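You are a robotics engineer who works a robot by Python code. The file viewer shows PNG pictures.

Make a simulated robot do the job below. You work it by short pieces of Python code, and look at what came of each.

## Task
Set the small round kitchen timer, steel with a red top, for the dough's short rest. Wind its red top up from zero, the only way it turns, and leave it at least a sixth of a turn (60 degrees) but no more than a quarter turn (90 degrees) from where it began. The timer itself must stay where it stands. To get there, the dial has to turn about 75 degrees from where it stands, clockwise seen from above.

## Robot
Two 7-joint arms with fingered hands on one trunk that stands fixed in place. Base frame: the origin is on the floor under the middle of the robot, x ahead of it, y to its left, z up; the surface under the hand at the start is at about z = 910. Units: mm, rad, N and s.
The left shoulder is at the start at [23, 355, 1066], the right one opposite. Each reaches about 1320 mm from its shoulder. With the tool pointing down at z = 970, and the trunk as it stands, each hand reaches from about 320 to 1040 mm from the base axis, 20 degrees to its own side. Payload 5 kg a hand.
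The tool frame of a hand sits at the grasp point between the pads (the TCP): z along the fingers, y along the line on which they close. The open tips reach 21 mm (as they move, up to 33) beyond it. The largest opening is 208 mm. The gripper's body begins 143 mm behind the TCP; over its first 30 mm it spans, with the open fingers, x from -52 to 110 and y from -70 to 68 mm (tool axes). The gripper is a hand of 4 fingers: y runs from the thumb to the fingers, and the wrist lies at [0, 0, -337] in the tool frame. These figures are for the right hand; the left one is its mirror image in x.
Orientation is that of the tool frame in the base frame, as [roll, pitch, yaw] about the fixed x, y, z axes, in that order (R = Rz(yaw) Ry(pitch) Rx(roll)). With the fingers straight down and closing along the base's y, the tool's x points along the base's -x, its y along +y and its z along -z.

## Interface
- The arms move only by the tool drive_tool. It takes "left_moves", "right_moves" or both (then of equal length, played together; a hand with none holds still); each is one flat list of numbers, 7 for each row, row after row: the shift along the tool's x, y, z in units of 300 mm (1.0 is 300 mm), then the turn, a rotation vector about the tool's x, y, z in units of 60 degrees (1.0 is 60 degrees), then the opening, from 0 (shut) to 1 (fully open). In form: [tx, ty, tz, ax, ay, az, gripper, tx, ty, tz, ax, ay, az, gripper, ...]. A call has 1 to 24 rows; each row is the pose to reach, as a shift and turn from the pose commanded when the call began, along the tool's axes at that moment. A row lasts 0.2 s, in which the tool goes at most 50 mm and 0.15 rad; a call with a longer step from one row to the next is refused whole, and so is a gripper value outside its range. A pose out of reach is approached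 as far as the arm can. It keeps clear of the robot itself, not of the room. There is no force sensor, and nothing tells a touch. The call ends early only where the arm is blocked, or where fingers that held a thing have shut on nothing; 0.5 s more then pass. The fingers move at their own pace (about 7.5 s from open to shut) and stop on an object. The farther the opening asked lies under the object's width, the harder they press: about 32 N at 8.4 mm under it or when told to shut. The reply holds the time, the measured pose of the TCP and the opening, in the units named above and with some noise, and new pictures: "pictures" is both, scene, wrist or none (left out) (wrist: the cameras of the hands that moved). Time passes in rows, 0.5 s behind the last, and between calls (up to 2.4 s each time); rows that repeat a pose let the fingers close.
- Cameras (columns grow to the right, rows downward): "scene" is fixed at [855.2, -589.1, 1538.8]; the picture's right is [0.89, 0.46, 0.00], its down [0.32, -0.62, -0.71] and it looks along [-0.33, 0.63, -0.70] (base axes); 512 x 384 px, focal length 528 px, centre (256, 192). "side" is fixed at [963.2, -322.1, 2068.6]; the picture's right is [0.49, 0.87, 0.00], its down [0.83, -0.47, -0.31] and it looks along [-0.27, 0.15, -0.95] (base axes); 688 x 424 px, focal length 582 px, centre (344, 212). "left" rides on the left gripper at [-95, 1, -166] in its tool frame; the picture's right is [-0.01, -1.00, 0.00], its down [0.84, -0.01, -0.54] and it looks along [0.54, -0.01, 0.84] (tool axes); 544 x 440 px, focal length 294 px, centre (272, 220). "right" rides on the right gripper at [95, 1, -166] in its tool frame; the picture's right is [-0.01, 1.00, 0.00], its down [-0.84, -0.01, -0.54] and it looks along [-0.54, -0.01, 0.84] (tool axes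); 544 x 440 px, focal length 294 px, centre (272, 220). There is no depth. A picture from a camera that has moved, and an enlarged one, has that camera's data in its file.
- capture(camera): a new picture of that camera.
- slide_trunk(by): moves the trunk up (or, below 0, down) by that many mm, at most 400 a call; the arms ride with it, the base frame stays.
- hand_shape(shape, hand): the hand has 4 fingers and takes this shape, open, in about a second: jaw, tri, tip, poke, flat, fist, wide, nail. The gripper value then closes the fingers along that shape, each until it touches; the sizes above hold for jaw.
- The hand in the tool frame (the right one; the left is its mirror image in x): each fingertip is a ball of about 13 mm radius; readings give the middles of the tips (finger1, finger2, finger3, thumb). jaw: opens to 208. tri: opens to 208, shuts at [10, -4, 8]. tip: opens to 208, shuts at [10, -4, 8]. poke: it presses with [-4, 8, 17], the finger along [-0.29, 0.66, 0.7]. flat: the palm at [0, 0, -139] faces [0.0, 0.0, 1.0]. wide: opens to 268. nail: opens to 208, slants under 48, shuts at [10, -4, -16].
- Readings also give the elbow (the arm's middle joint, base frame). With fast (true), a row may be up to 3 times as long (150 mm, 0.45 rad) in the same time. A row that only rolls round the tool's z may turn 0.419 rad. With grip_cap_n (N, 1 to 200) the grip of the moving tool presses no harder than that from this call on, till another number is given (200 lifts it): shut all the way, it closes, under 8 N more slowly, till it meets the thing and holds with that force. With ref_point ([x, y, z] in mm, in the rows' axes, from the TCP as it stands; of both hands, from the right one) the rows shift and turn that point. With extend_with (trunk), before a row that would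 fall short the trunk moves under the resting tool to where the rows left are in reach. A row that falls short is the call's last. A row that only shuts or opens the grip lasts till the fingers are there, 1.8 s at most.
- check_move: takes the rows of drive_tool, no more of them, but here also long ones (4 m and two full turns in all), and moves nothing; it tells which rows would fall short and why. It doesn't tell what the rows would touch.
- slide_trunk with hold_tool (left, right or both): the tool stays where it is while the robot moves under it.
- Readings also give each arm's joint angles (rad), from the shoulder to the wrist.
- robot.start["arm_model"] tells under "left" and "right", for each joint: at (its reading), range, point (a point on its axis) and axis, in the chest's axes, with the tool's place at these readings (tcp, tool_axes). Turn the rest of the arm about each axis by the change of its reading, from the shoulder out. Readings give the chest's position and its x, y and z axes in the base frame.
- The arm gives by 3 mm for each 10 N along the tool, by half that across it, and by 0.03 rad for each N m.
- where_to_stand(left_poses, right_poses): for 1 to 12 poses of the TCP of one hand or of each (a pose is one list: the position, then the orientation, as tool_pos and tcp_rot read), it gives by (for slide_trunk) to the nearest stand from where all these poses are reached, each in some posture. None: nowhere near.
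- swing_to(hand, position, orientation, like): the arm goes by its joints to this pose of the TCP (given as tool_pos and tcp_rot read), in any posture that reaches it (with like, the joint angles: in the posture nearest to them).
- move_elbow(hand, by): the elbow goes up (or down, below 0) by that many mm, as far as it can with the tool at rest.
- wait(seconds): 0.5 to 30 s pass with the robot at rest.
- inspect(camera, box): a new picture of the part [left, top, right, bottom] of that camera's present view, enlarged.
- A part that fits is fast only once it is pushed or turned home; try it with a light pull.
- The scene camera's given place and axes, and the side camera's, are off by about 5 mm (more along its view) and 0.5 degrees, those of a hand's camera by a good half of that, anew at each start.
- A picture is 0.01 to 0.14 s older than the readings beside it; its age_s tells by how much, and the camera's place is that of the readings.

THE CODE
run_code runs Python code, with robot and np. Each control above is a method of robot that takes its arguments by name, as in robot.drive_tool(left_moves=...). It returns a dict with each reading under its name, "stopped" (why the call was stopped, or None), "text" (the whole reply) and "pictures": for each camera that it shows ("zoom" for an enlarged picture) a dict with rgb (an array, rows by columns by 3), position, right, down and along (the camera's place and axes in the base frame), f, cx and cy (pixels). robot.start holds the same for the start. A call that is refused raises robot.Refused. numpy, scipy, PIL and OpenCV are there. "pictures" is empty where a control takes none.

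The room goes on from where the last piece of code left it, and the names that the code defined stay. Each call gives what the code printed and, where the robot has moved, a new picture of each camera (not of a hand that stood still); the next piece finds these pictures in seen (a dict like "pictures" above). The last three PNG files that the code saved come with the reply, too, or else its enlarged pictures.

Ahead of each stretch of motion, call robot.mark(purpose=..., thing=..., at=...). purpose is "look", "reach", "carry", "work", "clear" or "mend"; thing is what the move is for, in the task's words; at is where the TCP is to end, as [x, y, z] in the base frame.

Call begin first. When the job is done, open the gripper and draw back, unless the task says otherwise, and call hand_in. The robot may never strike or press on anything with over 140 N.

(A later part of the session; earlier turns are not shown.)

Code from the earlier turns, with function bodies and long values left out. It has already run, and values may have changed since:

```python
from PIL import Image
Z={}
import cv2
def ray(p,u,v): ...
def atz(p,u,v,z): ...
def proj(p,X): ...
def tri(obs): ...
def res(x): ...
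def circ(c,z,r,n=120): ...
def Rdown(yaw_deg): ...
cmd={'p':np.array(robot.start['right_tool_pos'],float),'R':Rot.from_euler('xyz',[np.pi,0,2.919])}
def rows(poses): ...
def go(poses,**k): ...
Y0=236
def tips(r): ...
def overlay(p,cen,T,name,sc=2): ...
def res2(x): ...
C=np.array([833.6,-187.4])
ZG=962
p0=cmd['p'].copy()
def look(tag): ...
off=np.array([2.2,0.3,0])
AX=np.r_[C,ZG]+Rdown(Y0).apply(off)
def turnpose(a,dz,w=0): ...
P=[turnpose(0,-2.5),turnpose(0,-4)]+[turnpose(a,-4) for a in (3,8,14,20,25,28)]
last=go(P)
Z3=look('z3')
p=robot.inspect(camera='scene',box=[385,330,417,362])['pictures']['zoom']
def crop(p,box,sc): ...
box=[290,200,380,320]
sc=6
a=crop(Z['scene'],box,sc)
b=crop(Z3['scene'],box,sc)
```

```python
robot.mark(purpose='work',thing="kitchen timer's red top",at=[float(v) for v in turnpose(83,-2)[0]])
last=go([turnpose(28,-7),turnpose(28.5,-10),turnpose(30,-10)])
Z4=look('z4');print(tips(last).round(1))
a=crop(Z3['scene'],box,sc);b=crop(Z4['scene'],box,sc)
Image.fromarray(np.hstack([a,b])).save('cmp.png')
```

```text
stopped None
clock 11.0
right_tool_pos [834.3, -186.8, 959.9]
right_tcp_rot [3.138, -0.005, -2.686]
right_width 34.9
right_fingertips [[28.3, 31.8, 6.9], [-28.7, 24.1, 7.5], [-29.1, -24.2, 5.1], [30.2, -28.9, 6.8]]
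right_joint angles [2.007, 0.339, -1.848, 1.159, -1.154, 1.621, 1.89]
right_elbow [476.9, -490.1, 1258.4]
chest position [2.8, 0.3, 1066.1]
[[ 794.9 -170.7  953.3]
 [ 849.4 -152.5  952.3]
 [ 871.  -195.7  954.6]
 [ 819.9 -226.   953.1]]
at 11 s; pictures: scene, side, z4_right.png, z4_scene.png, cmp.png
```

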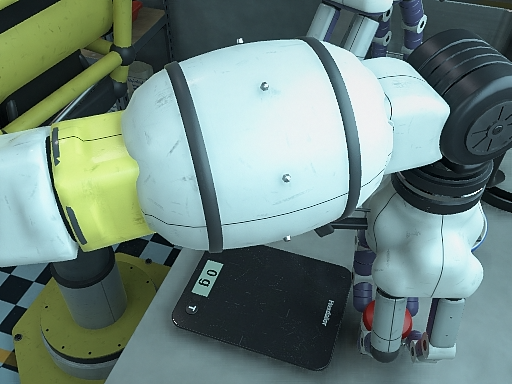

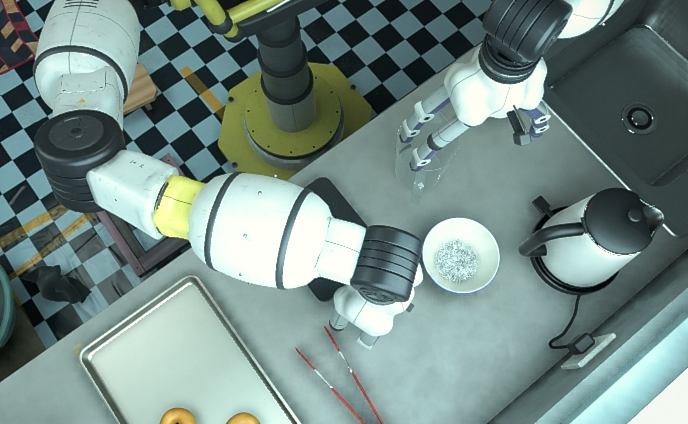

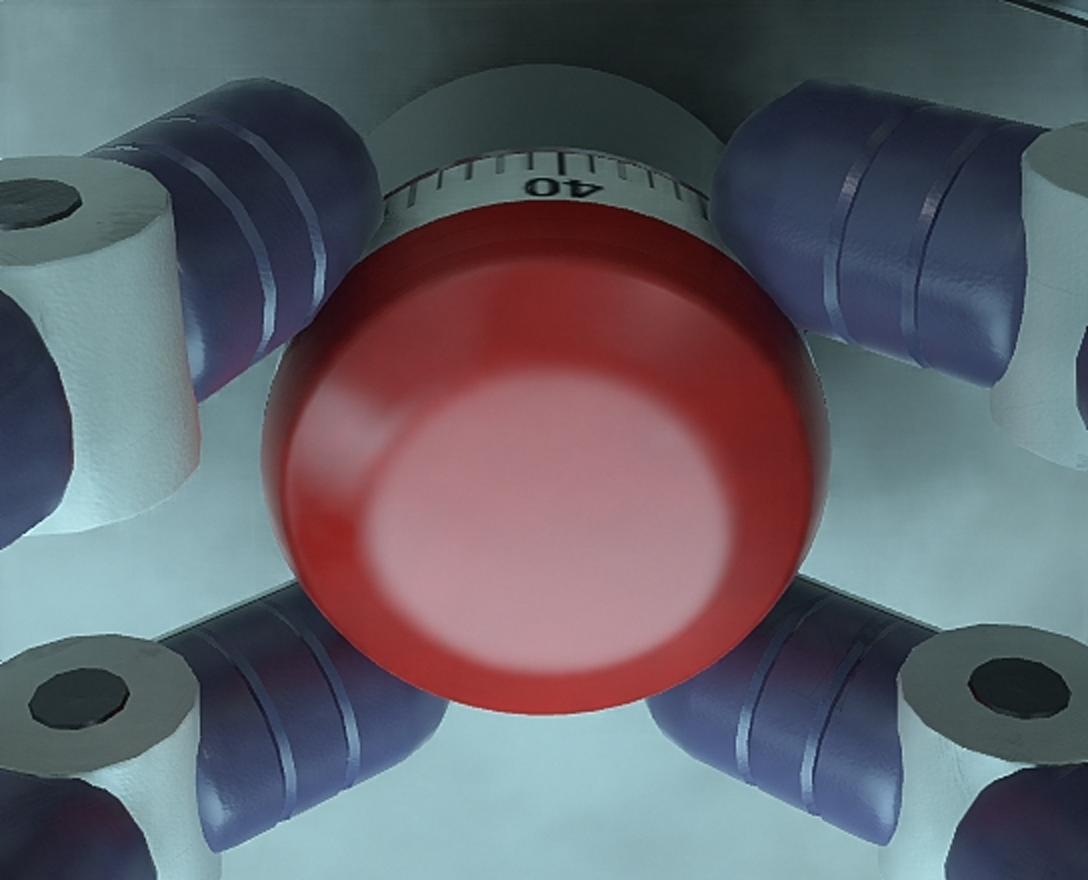

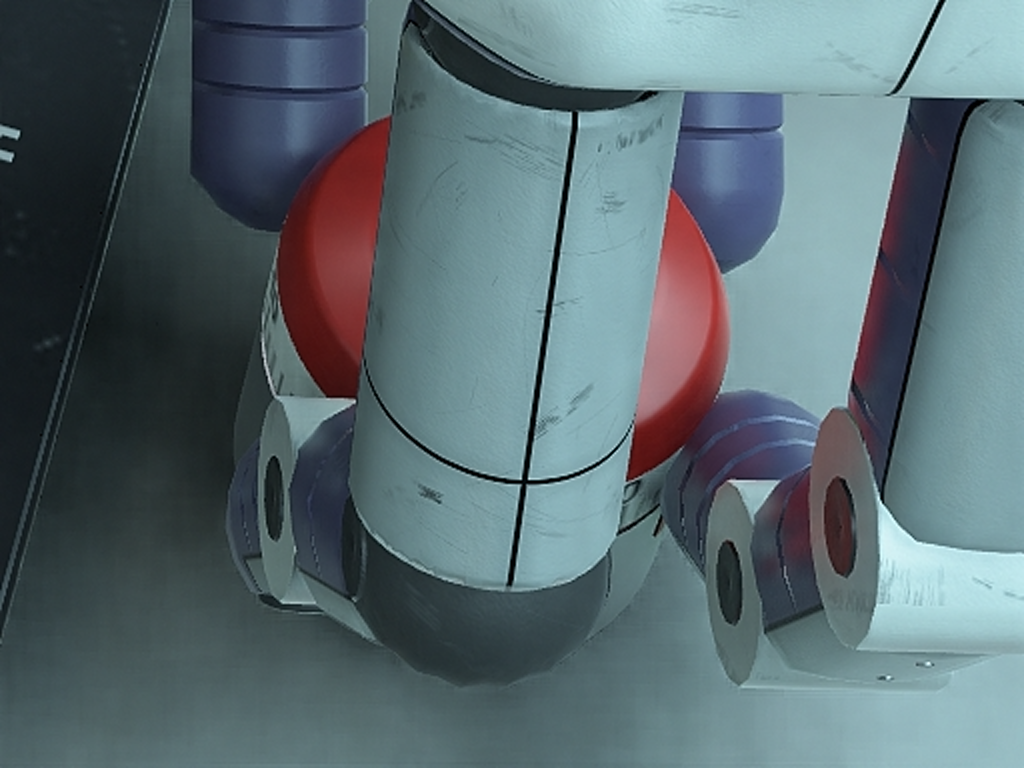

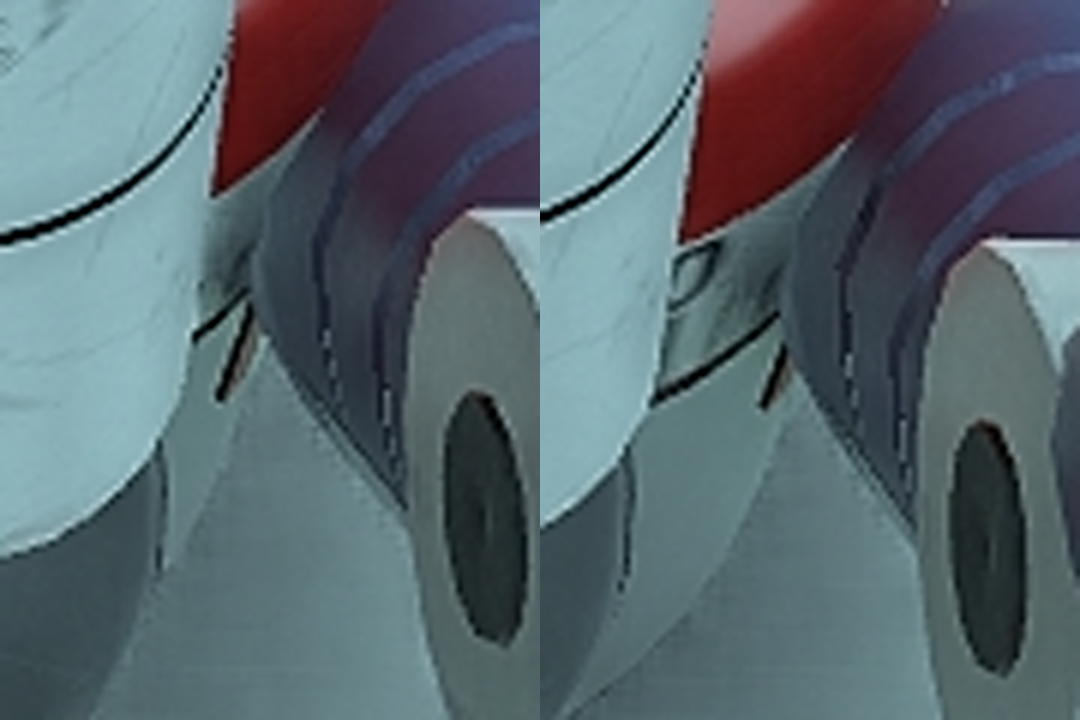

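```python
off=np.array([3.0,0.6,0]); AX=cmd['p']+cmd['R'].apply(off)+[0,0,10]
robot.mark(purpose='work',thing="kitchen timer's red top",at=[float(v) for v in turnpose(83,-2)[0]])
last=go([turnpose(a,-10) for a in (32,36,41,46,51,56,61,66,71,76,80.5,83)])
Z5=look('z5');print(tips(last).round(1))
a=crop(Z['scene'],box,sc);b=crop(Z5['scene'],box,sc)
Image.fromarray(np.hstack([a,b])).save('cmp.png')
```

```text
stopped None
clock 13.9
right_tool_pos [833.1, -189.9, 960.0]
right_tcp_rot [3.139, -0.002, 2.676]
right_width 35.2
right_fingertips [[28.6, 29.8, 6.9], [-28.7, 24.1, 7.5], [-28.8, -24.4, 7.3], [30.2, -28.9, 6.8]]
right_joint angles [2.063, 0.33, -1.951, 1.168, -1.072, 1.566, 2.786]
right_elbow [470.9, -486.1, 1277.4]
chest position [2.8, 0.3, 1065.9]
[[ 820.9 -150.4  953.2]
 [ 869.6 -181.2  952.5]
 [ 847.9 -224.6  952.6]
 [ 793.1 -202.1  953.2]]
at 14 s; pictures: scene, right, side, z5_right.png, z5_scene.png, cmp.png
```

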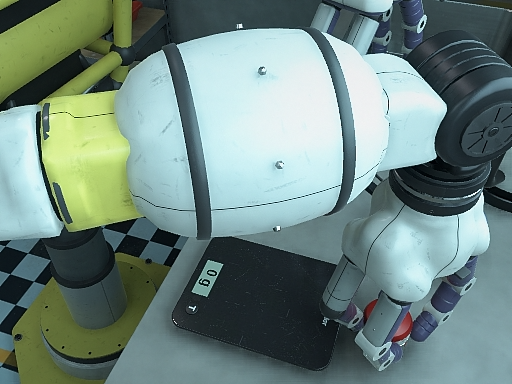

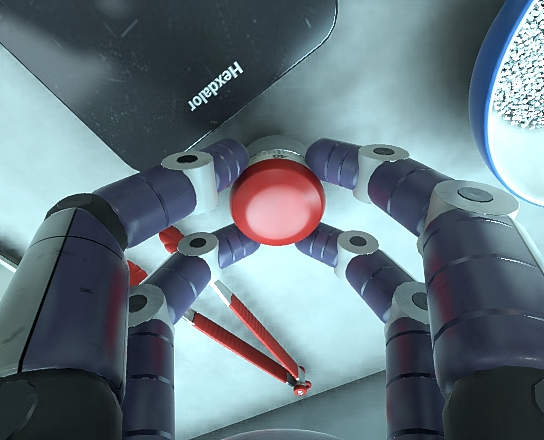

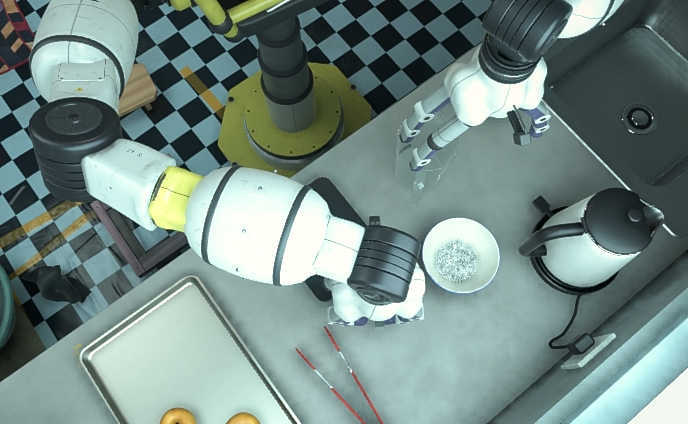

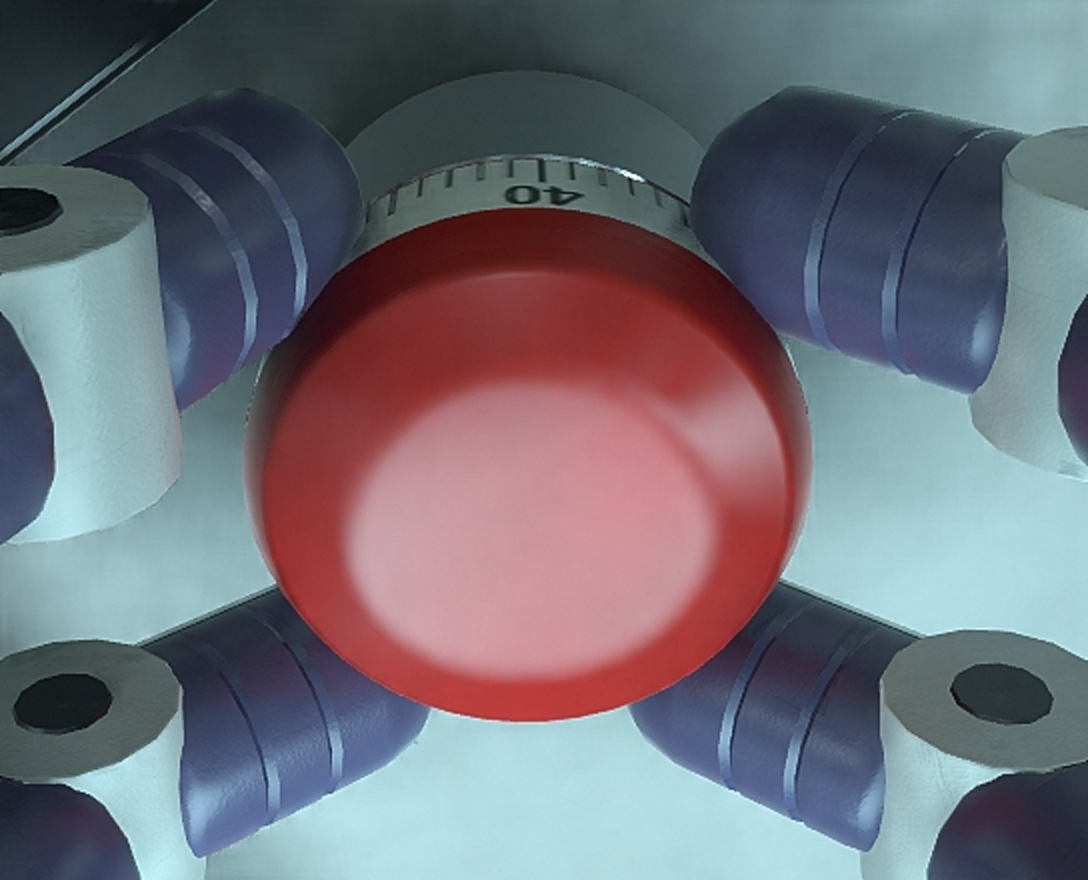

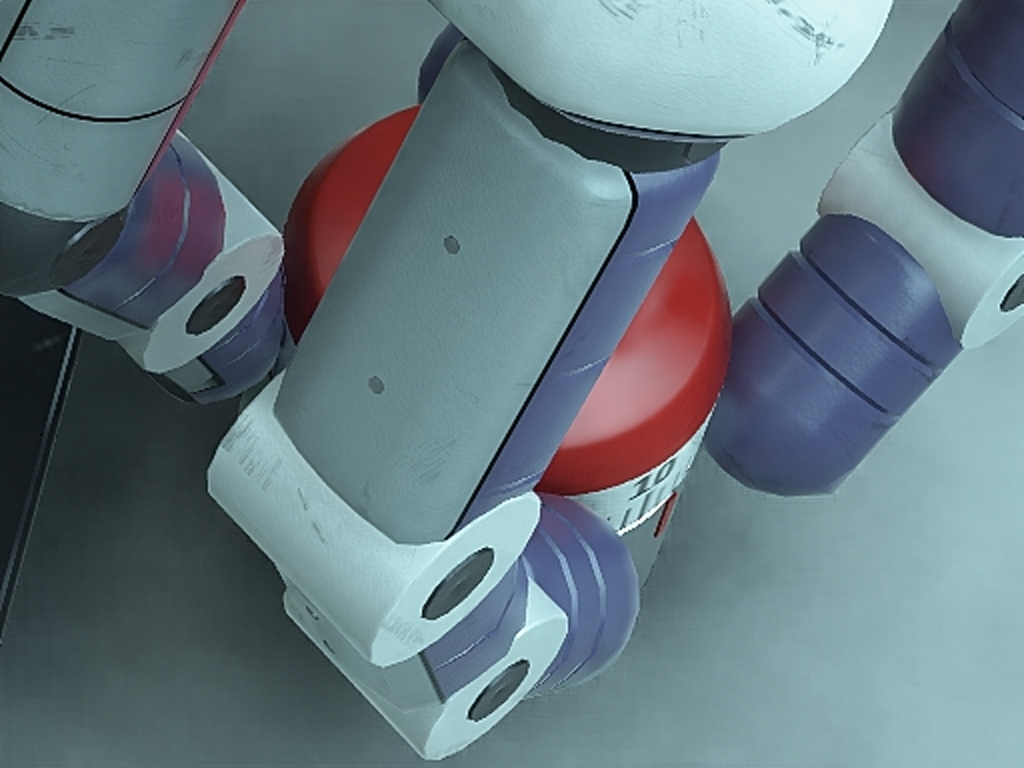

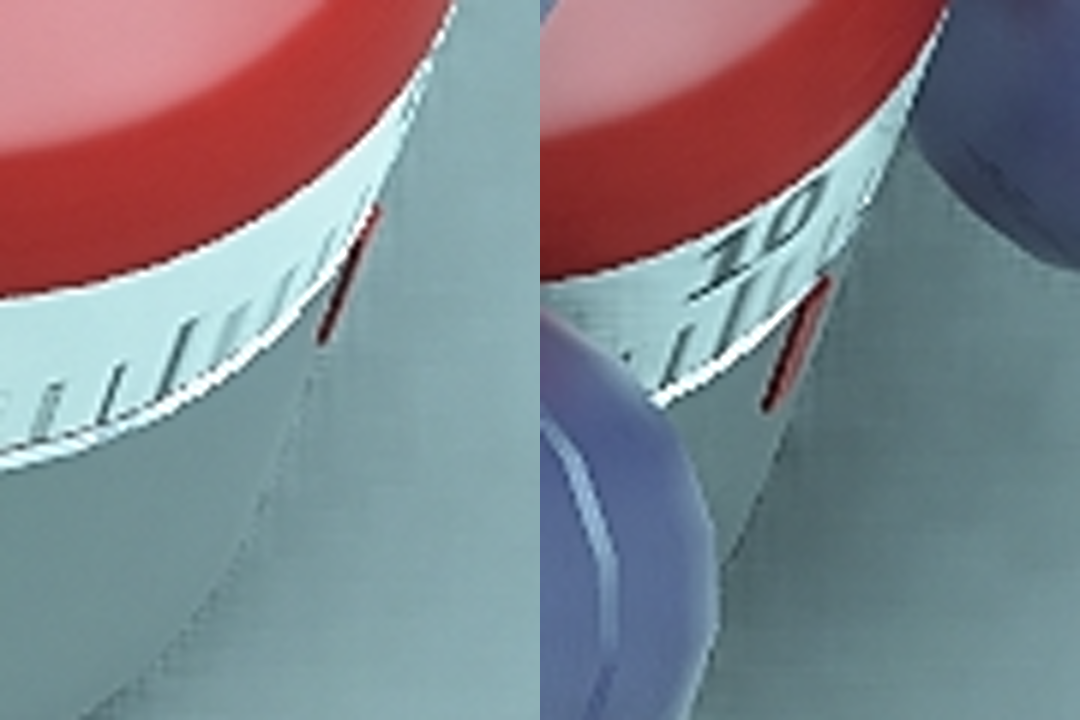

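```python
pe,Re,_=turnpose(83,-1)
end=pe+np.array([-60,-5,150])
robot.mark(purpose='clear',thing="kitchen timer",at=[float(v) for v in end])
P=[turnpose(83,-5),turnpose(83,-1),turnpose(83,-1,62)]
for d,w_ in [((0,0,6),68),((0,0,20),74),((0,0,42),80),((-6,0,70),86),((-18,-1,98),92),((-35,-3,123),98),((-51,-4,141),104),((-60,-5,150),110)]:
    P.append((pe+np.array(d),Re,w_))
last=go(P)
Z6={}
for cam,bx in [('scene',[346,287,431,372]),('side',[333,262,413,342])]:
    Z6[cam]=robot.inspect(camera=cam,box=bx)['pictures']['zoom']
    Image.fromarray(np.hstack([Z[cam]['rgb'],Z6[cam]['rgb']])).save(f'z6_{cam}.png')
Image.fromarray(np.hstack([crop(Z5['scene'],box,sc),crop(Z6['scene'],box,sc)])).save('cmp.png')
```

```text
stopped None
clock 17.6
right_tool_pos [772.1, -196.8, 1112.7]
right_tcp_rot [3.137, 0.002, 2.675]
right_width 109.0
right_fingertips [[28.9, 67.1, 8.4], [-28.6, 67.8, 7.5], [-29.1, -67.2, 8.3], [30.1, -67.7, 8.1]]
right_joint angles [2.234, 0.356, -1.899, 1.187, -0.984, 1.726, 2.815]
right_elbow [418.9, -502.8, 1353.2]
chest position [3.4, -0.5, 1066.4]
at 18 s; pictures: scene, right, side, z6_scene.png, z6_side.png, cmp.png
```

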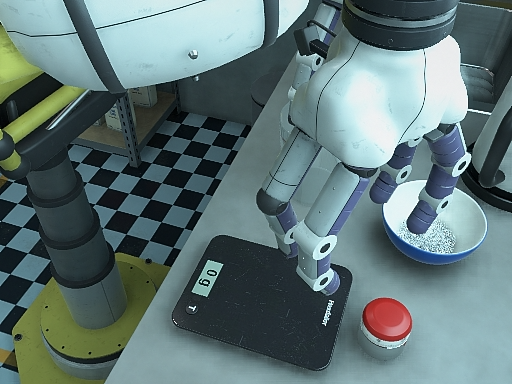

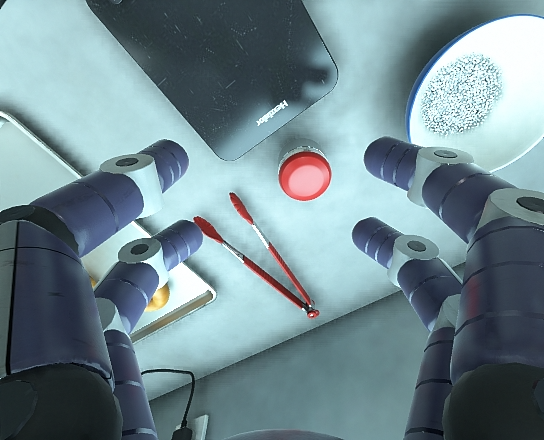

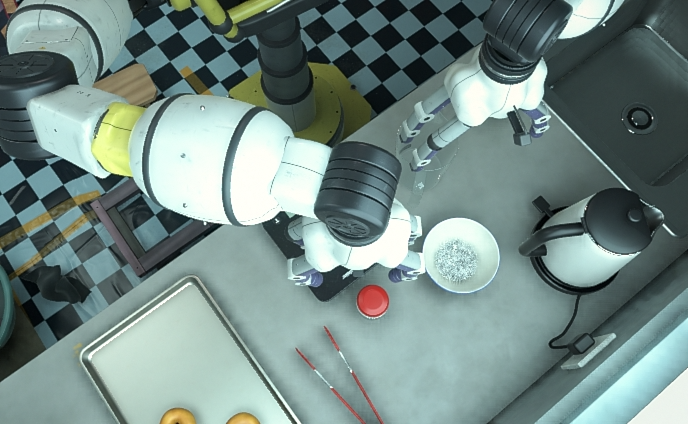

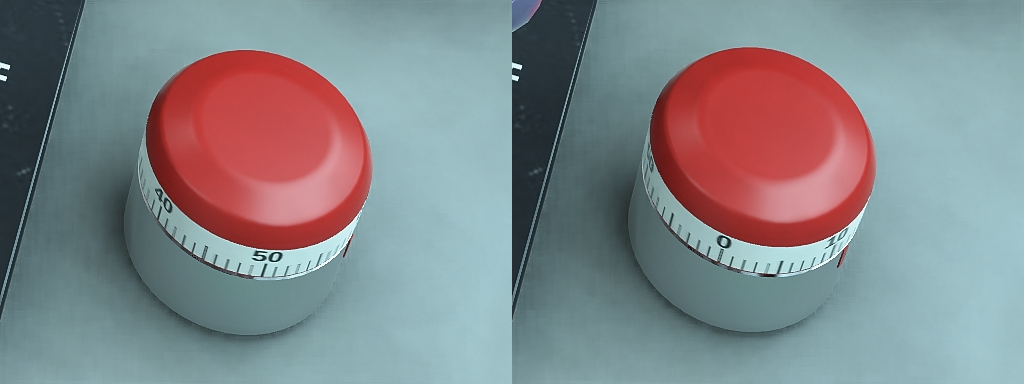

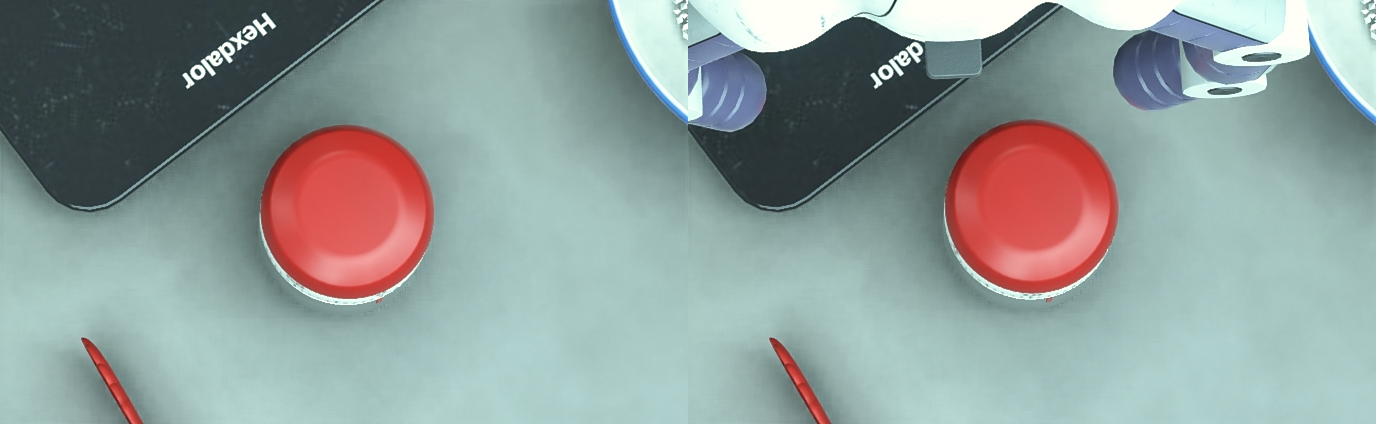

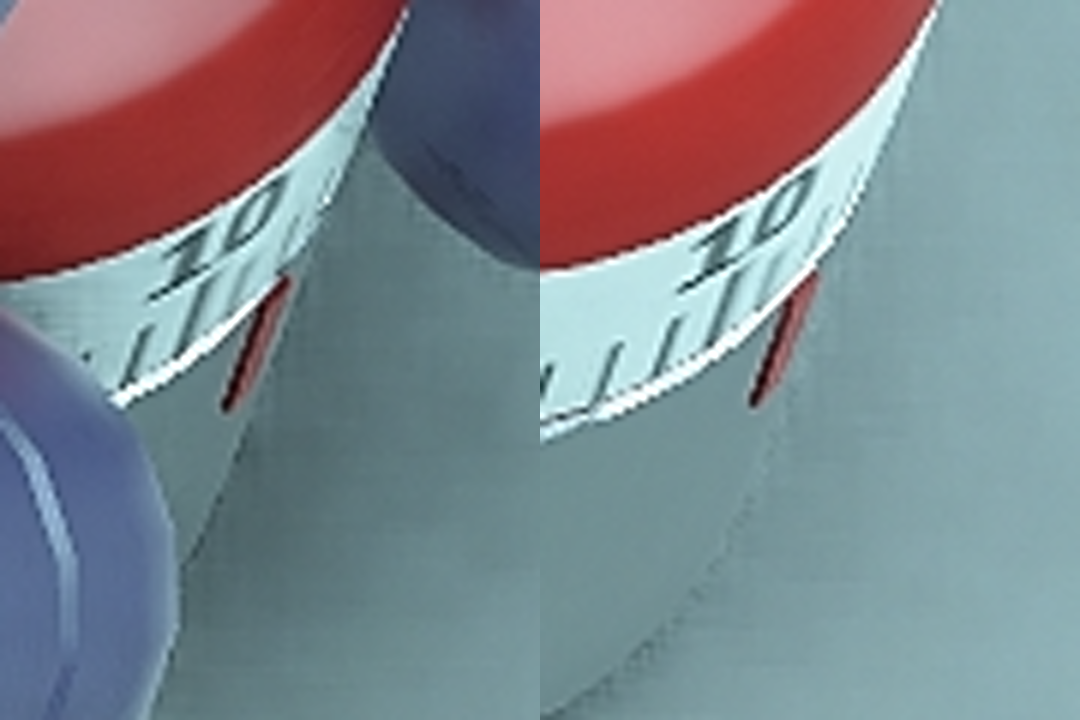

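Request:
hand_in()

```text
Handed in.
```

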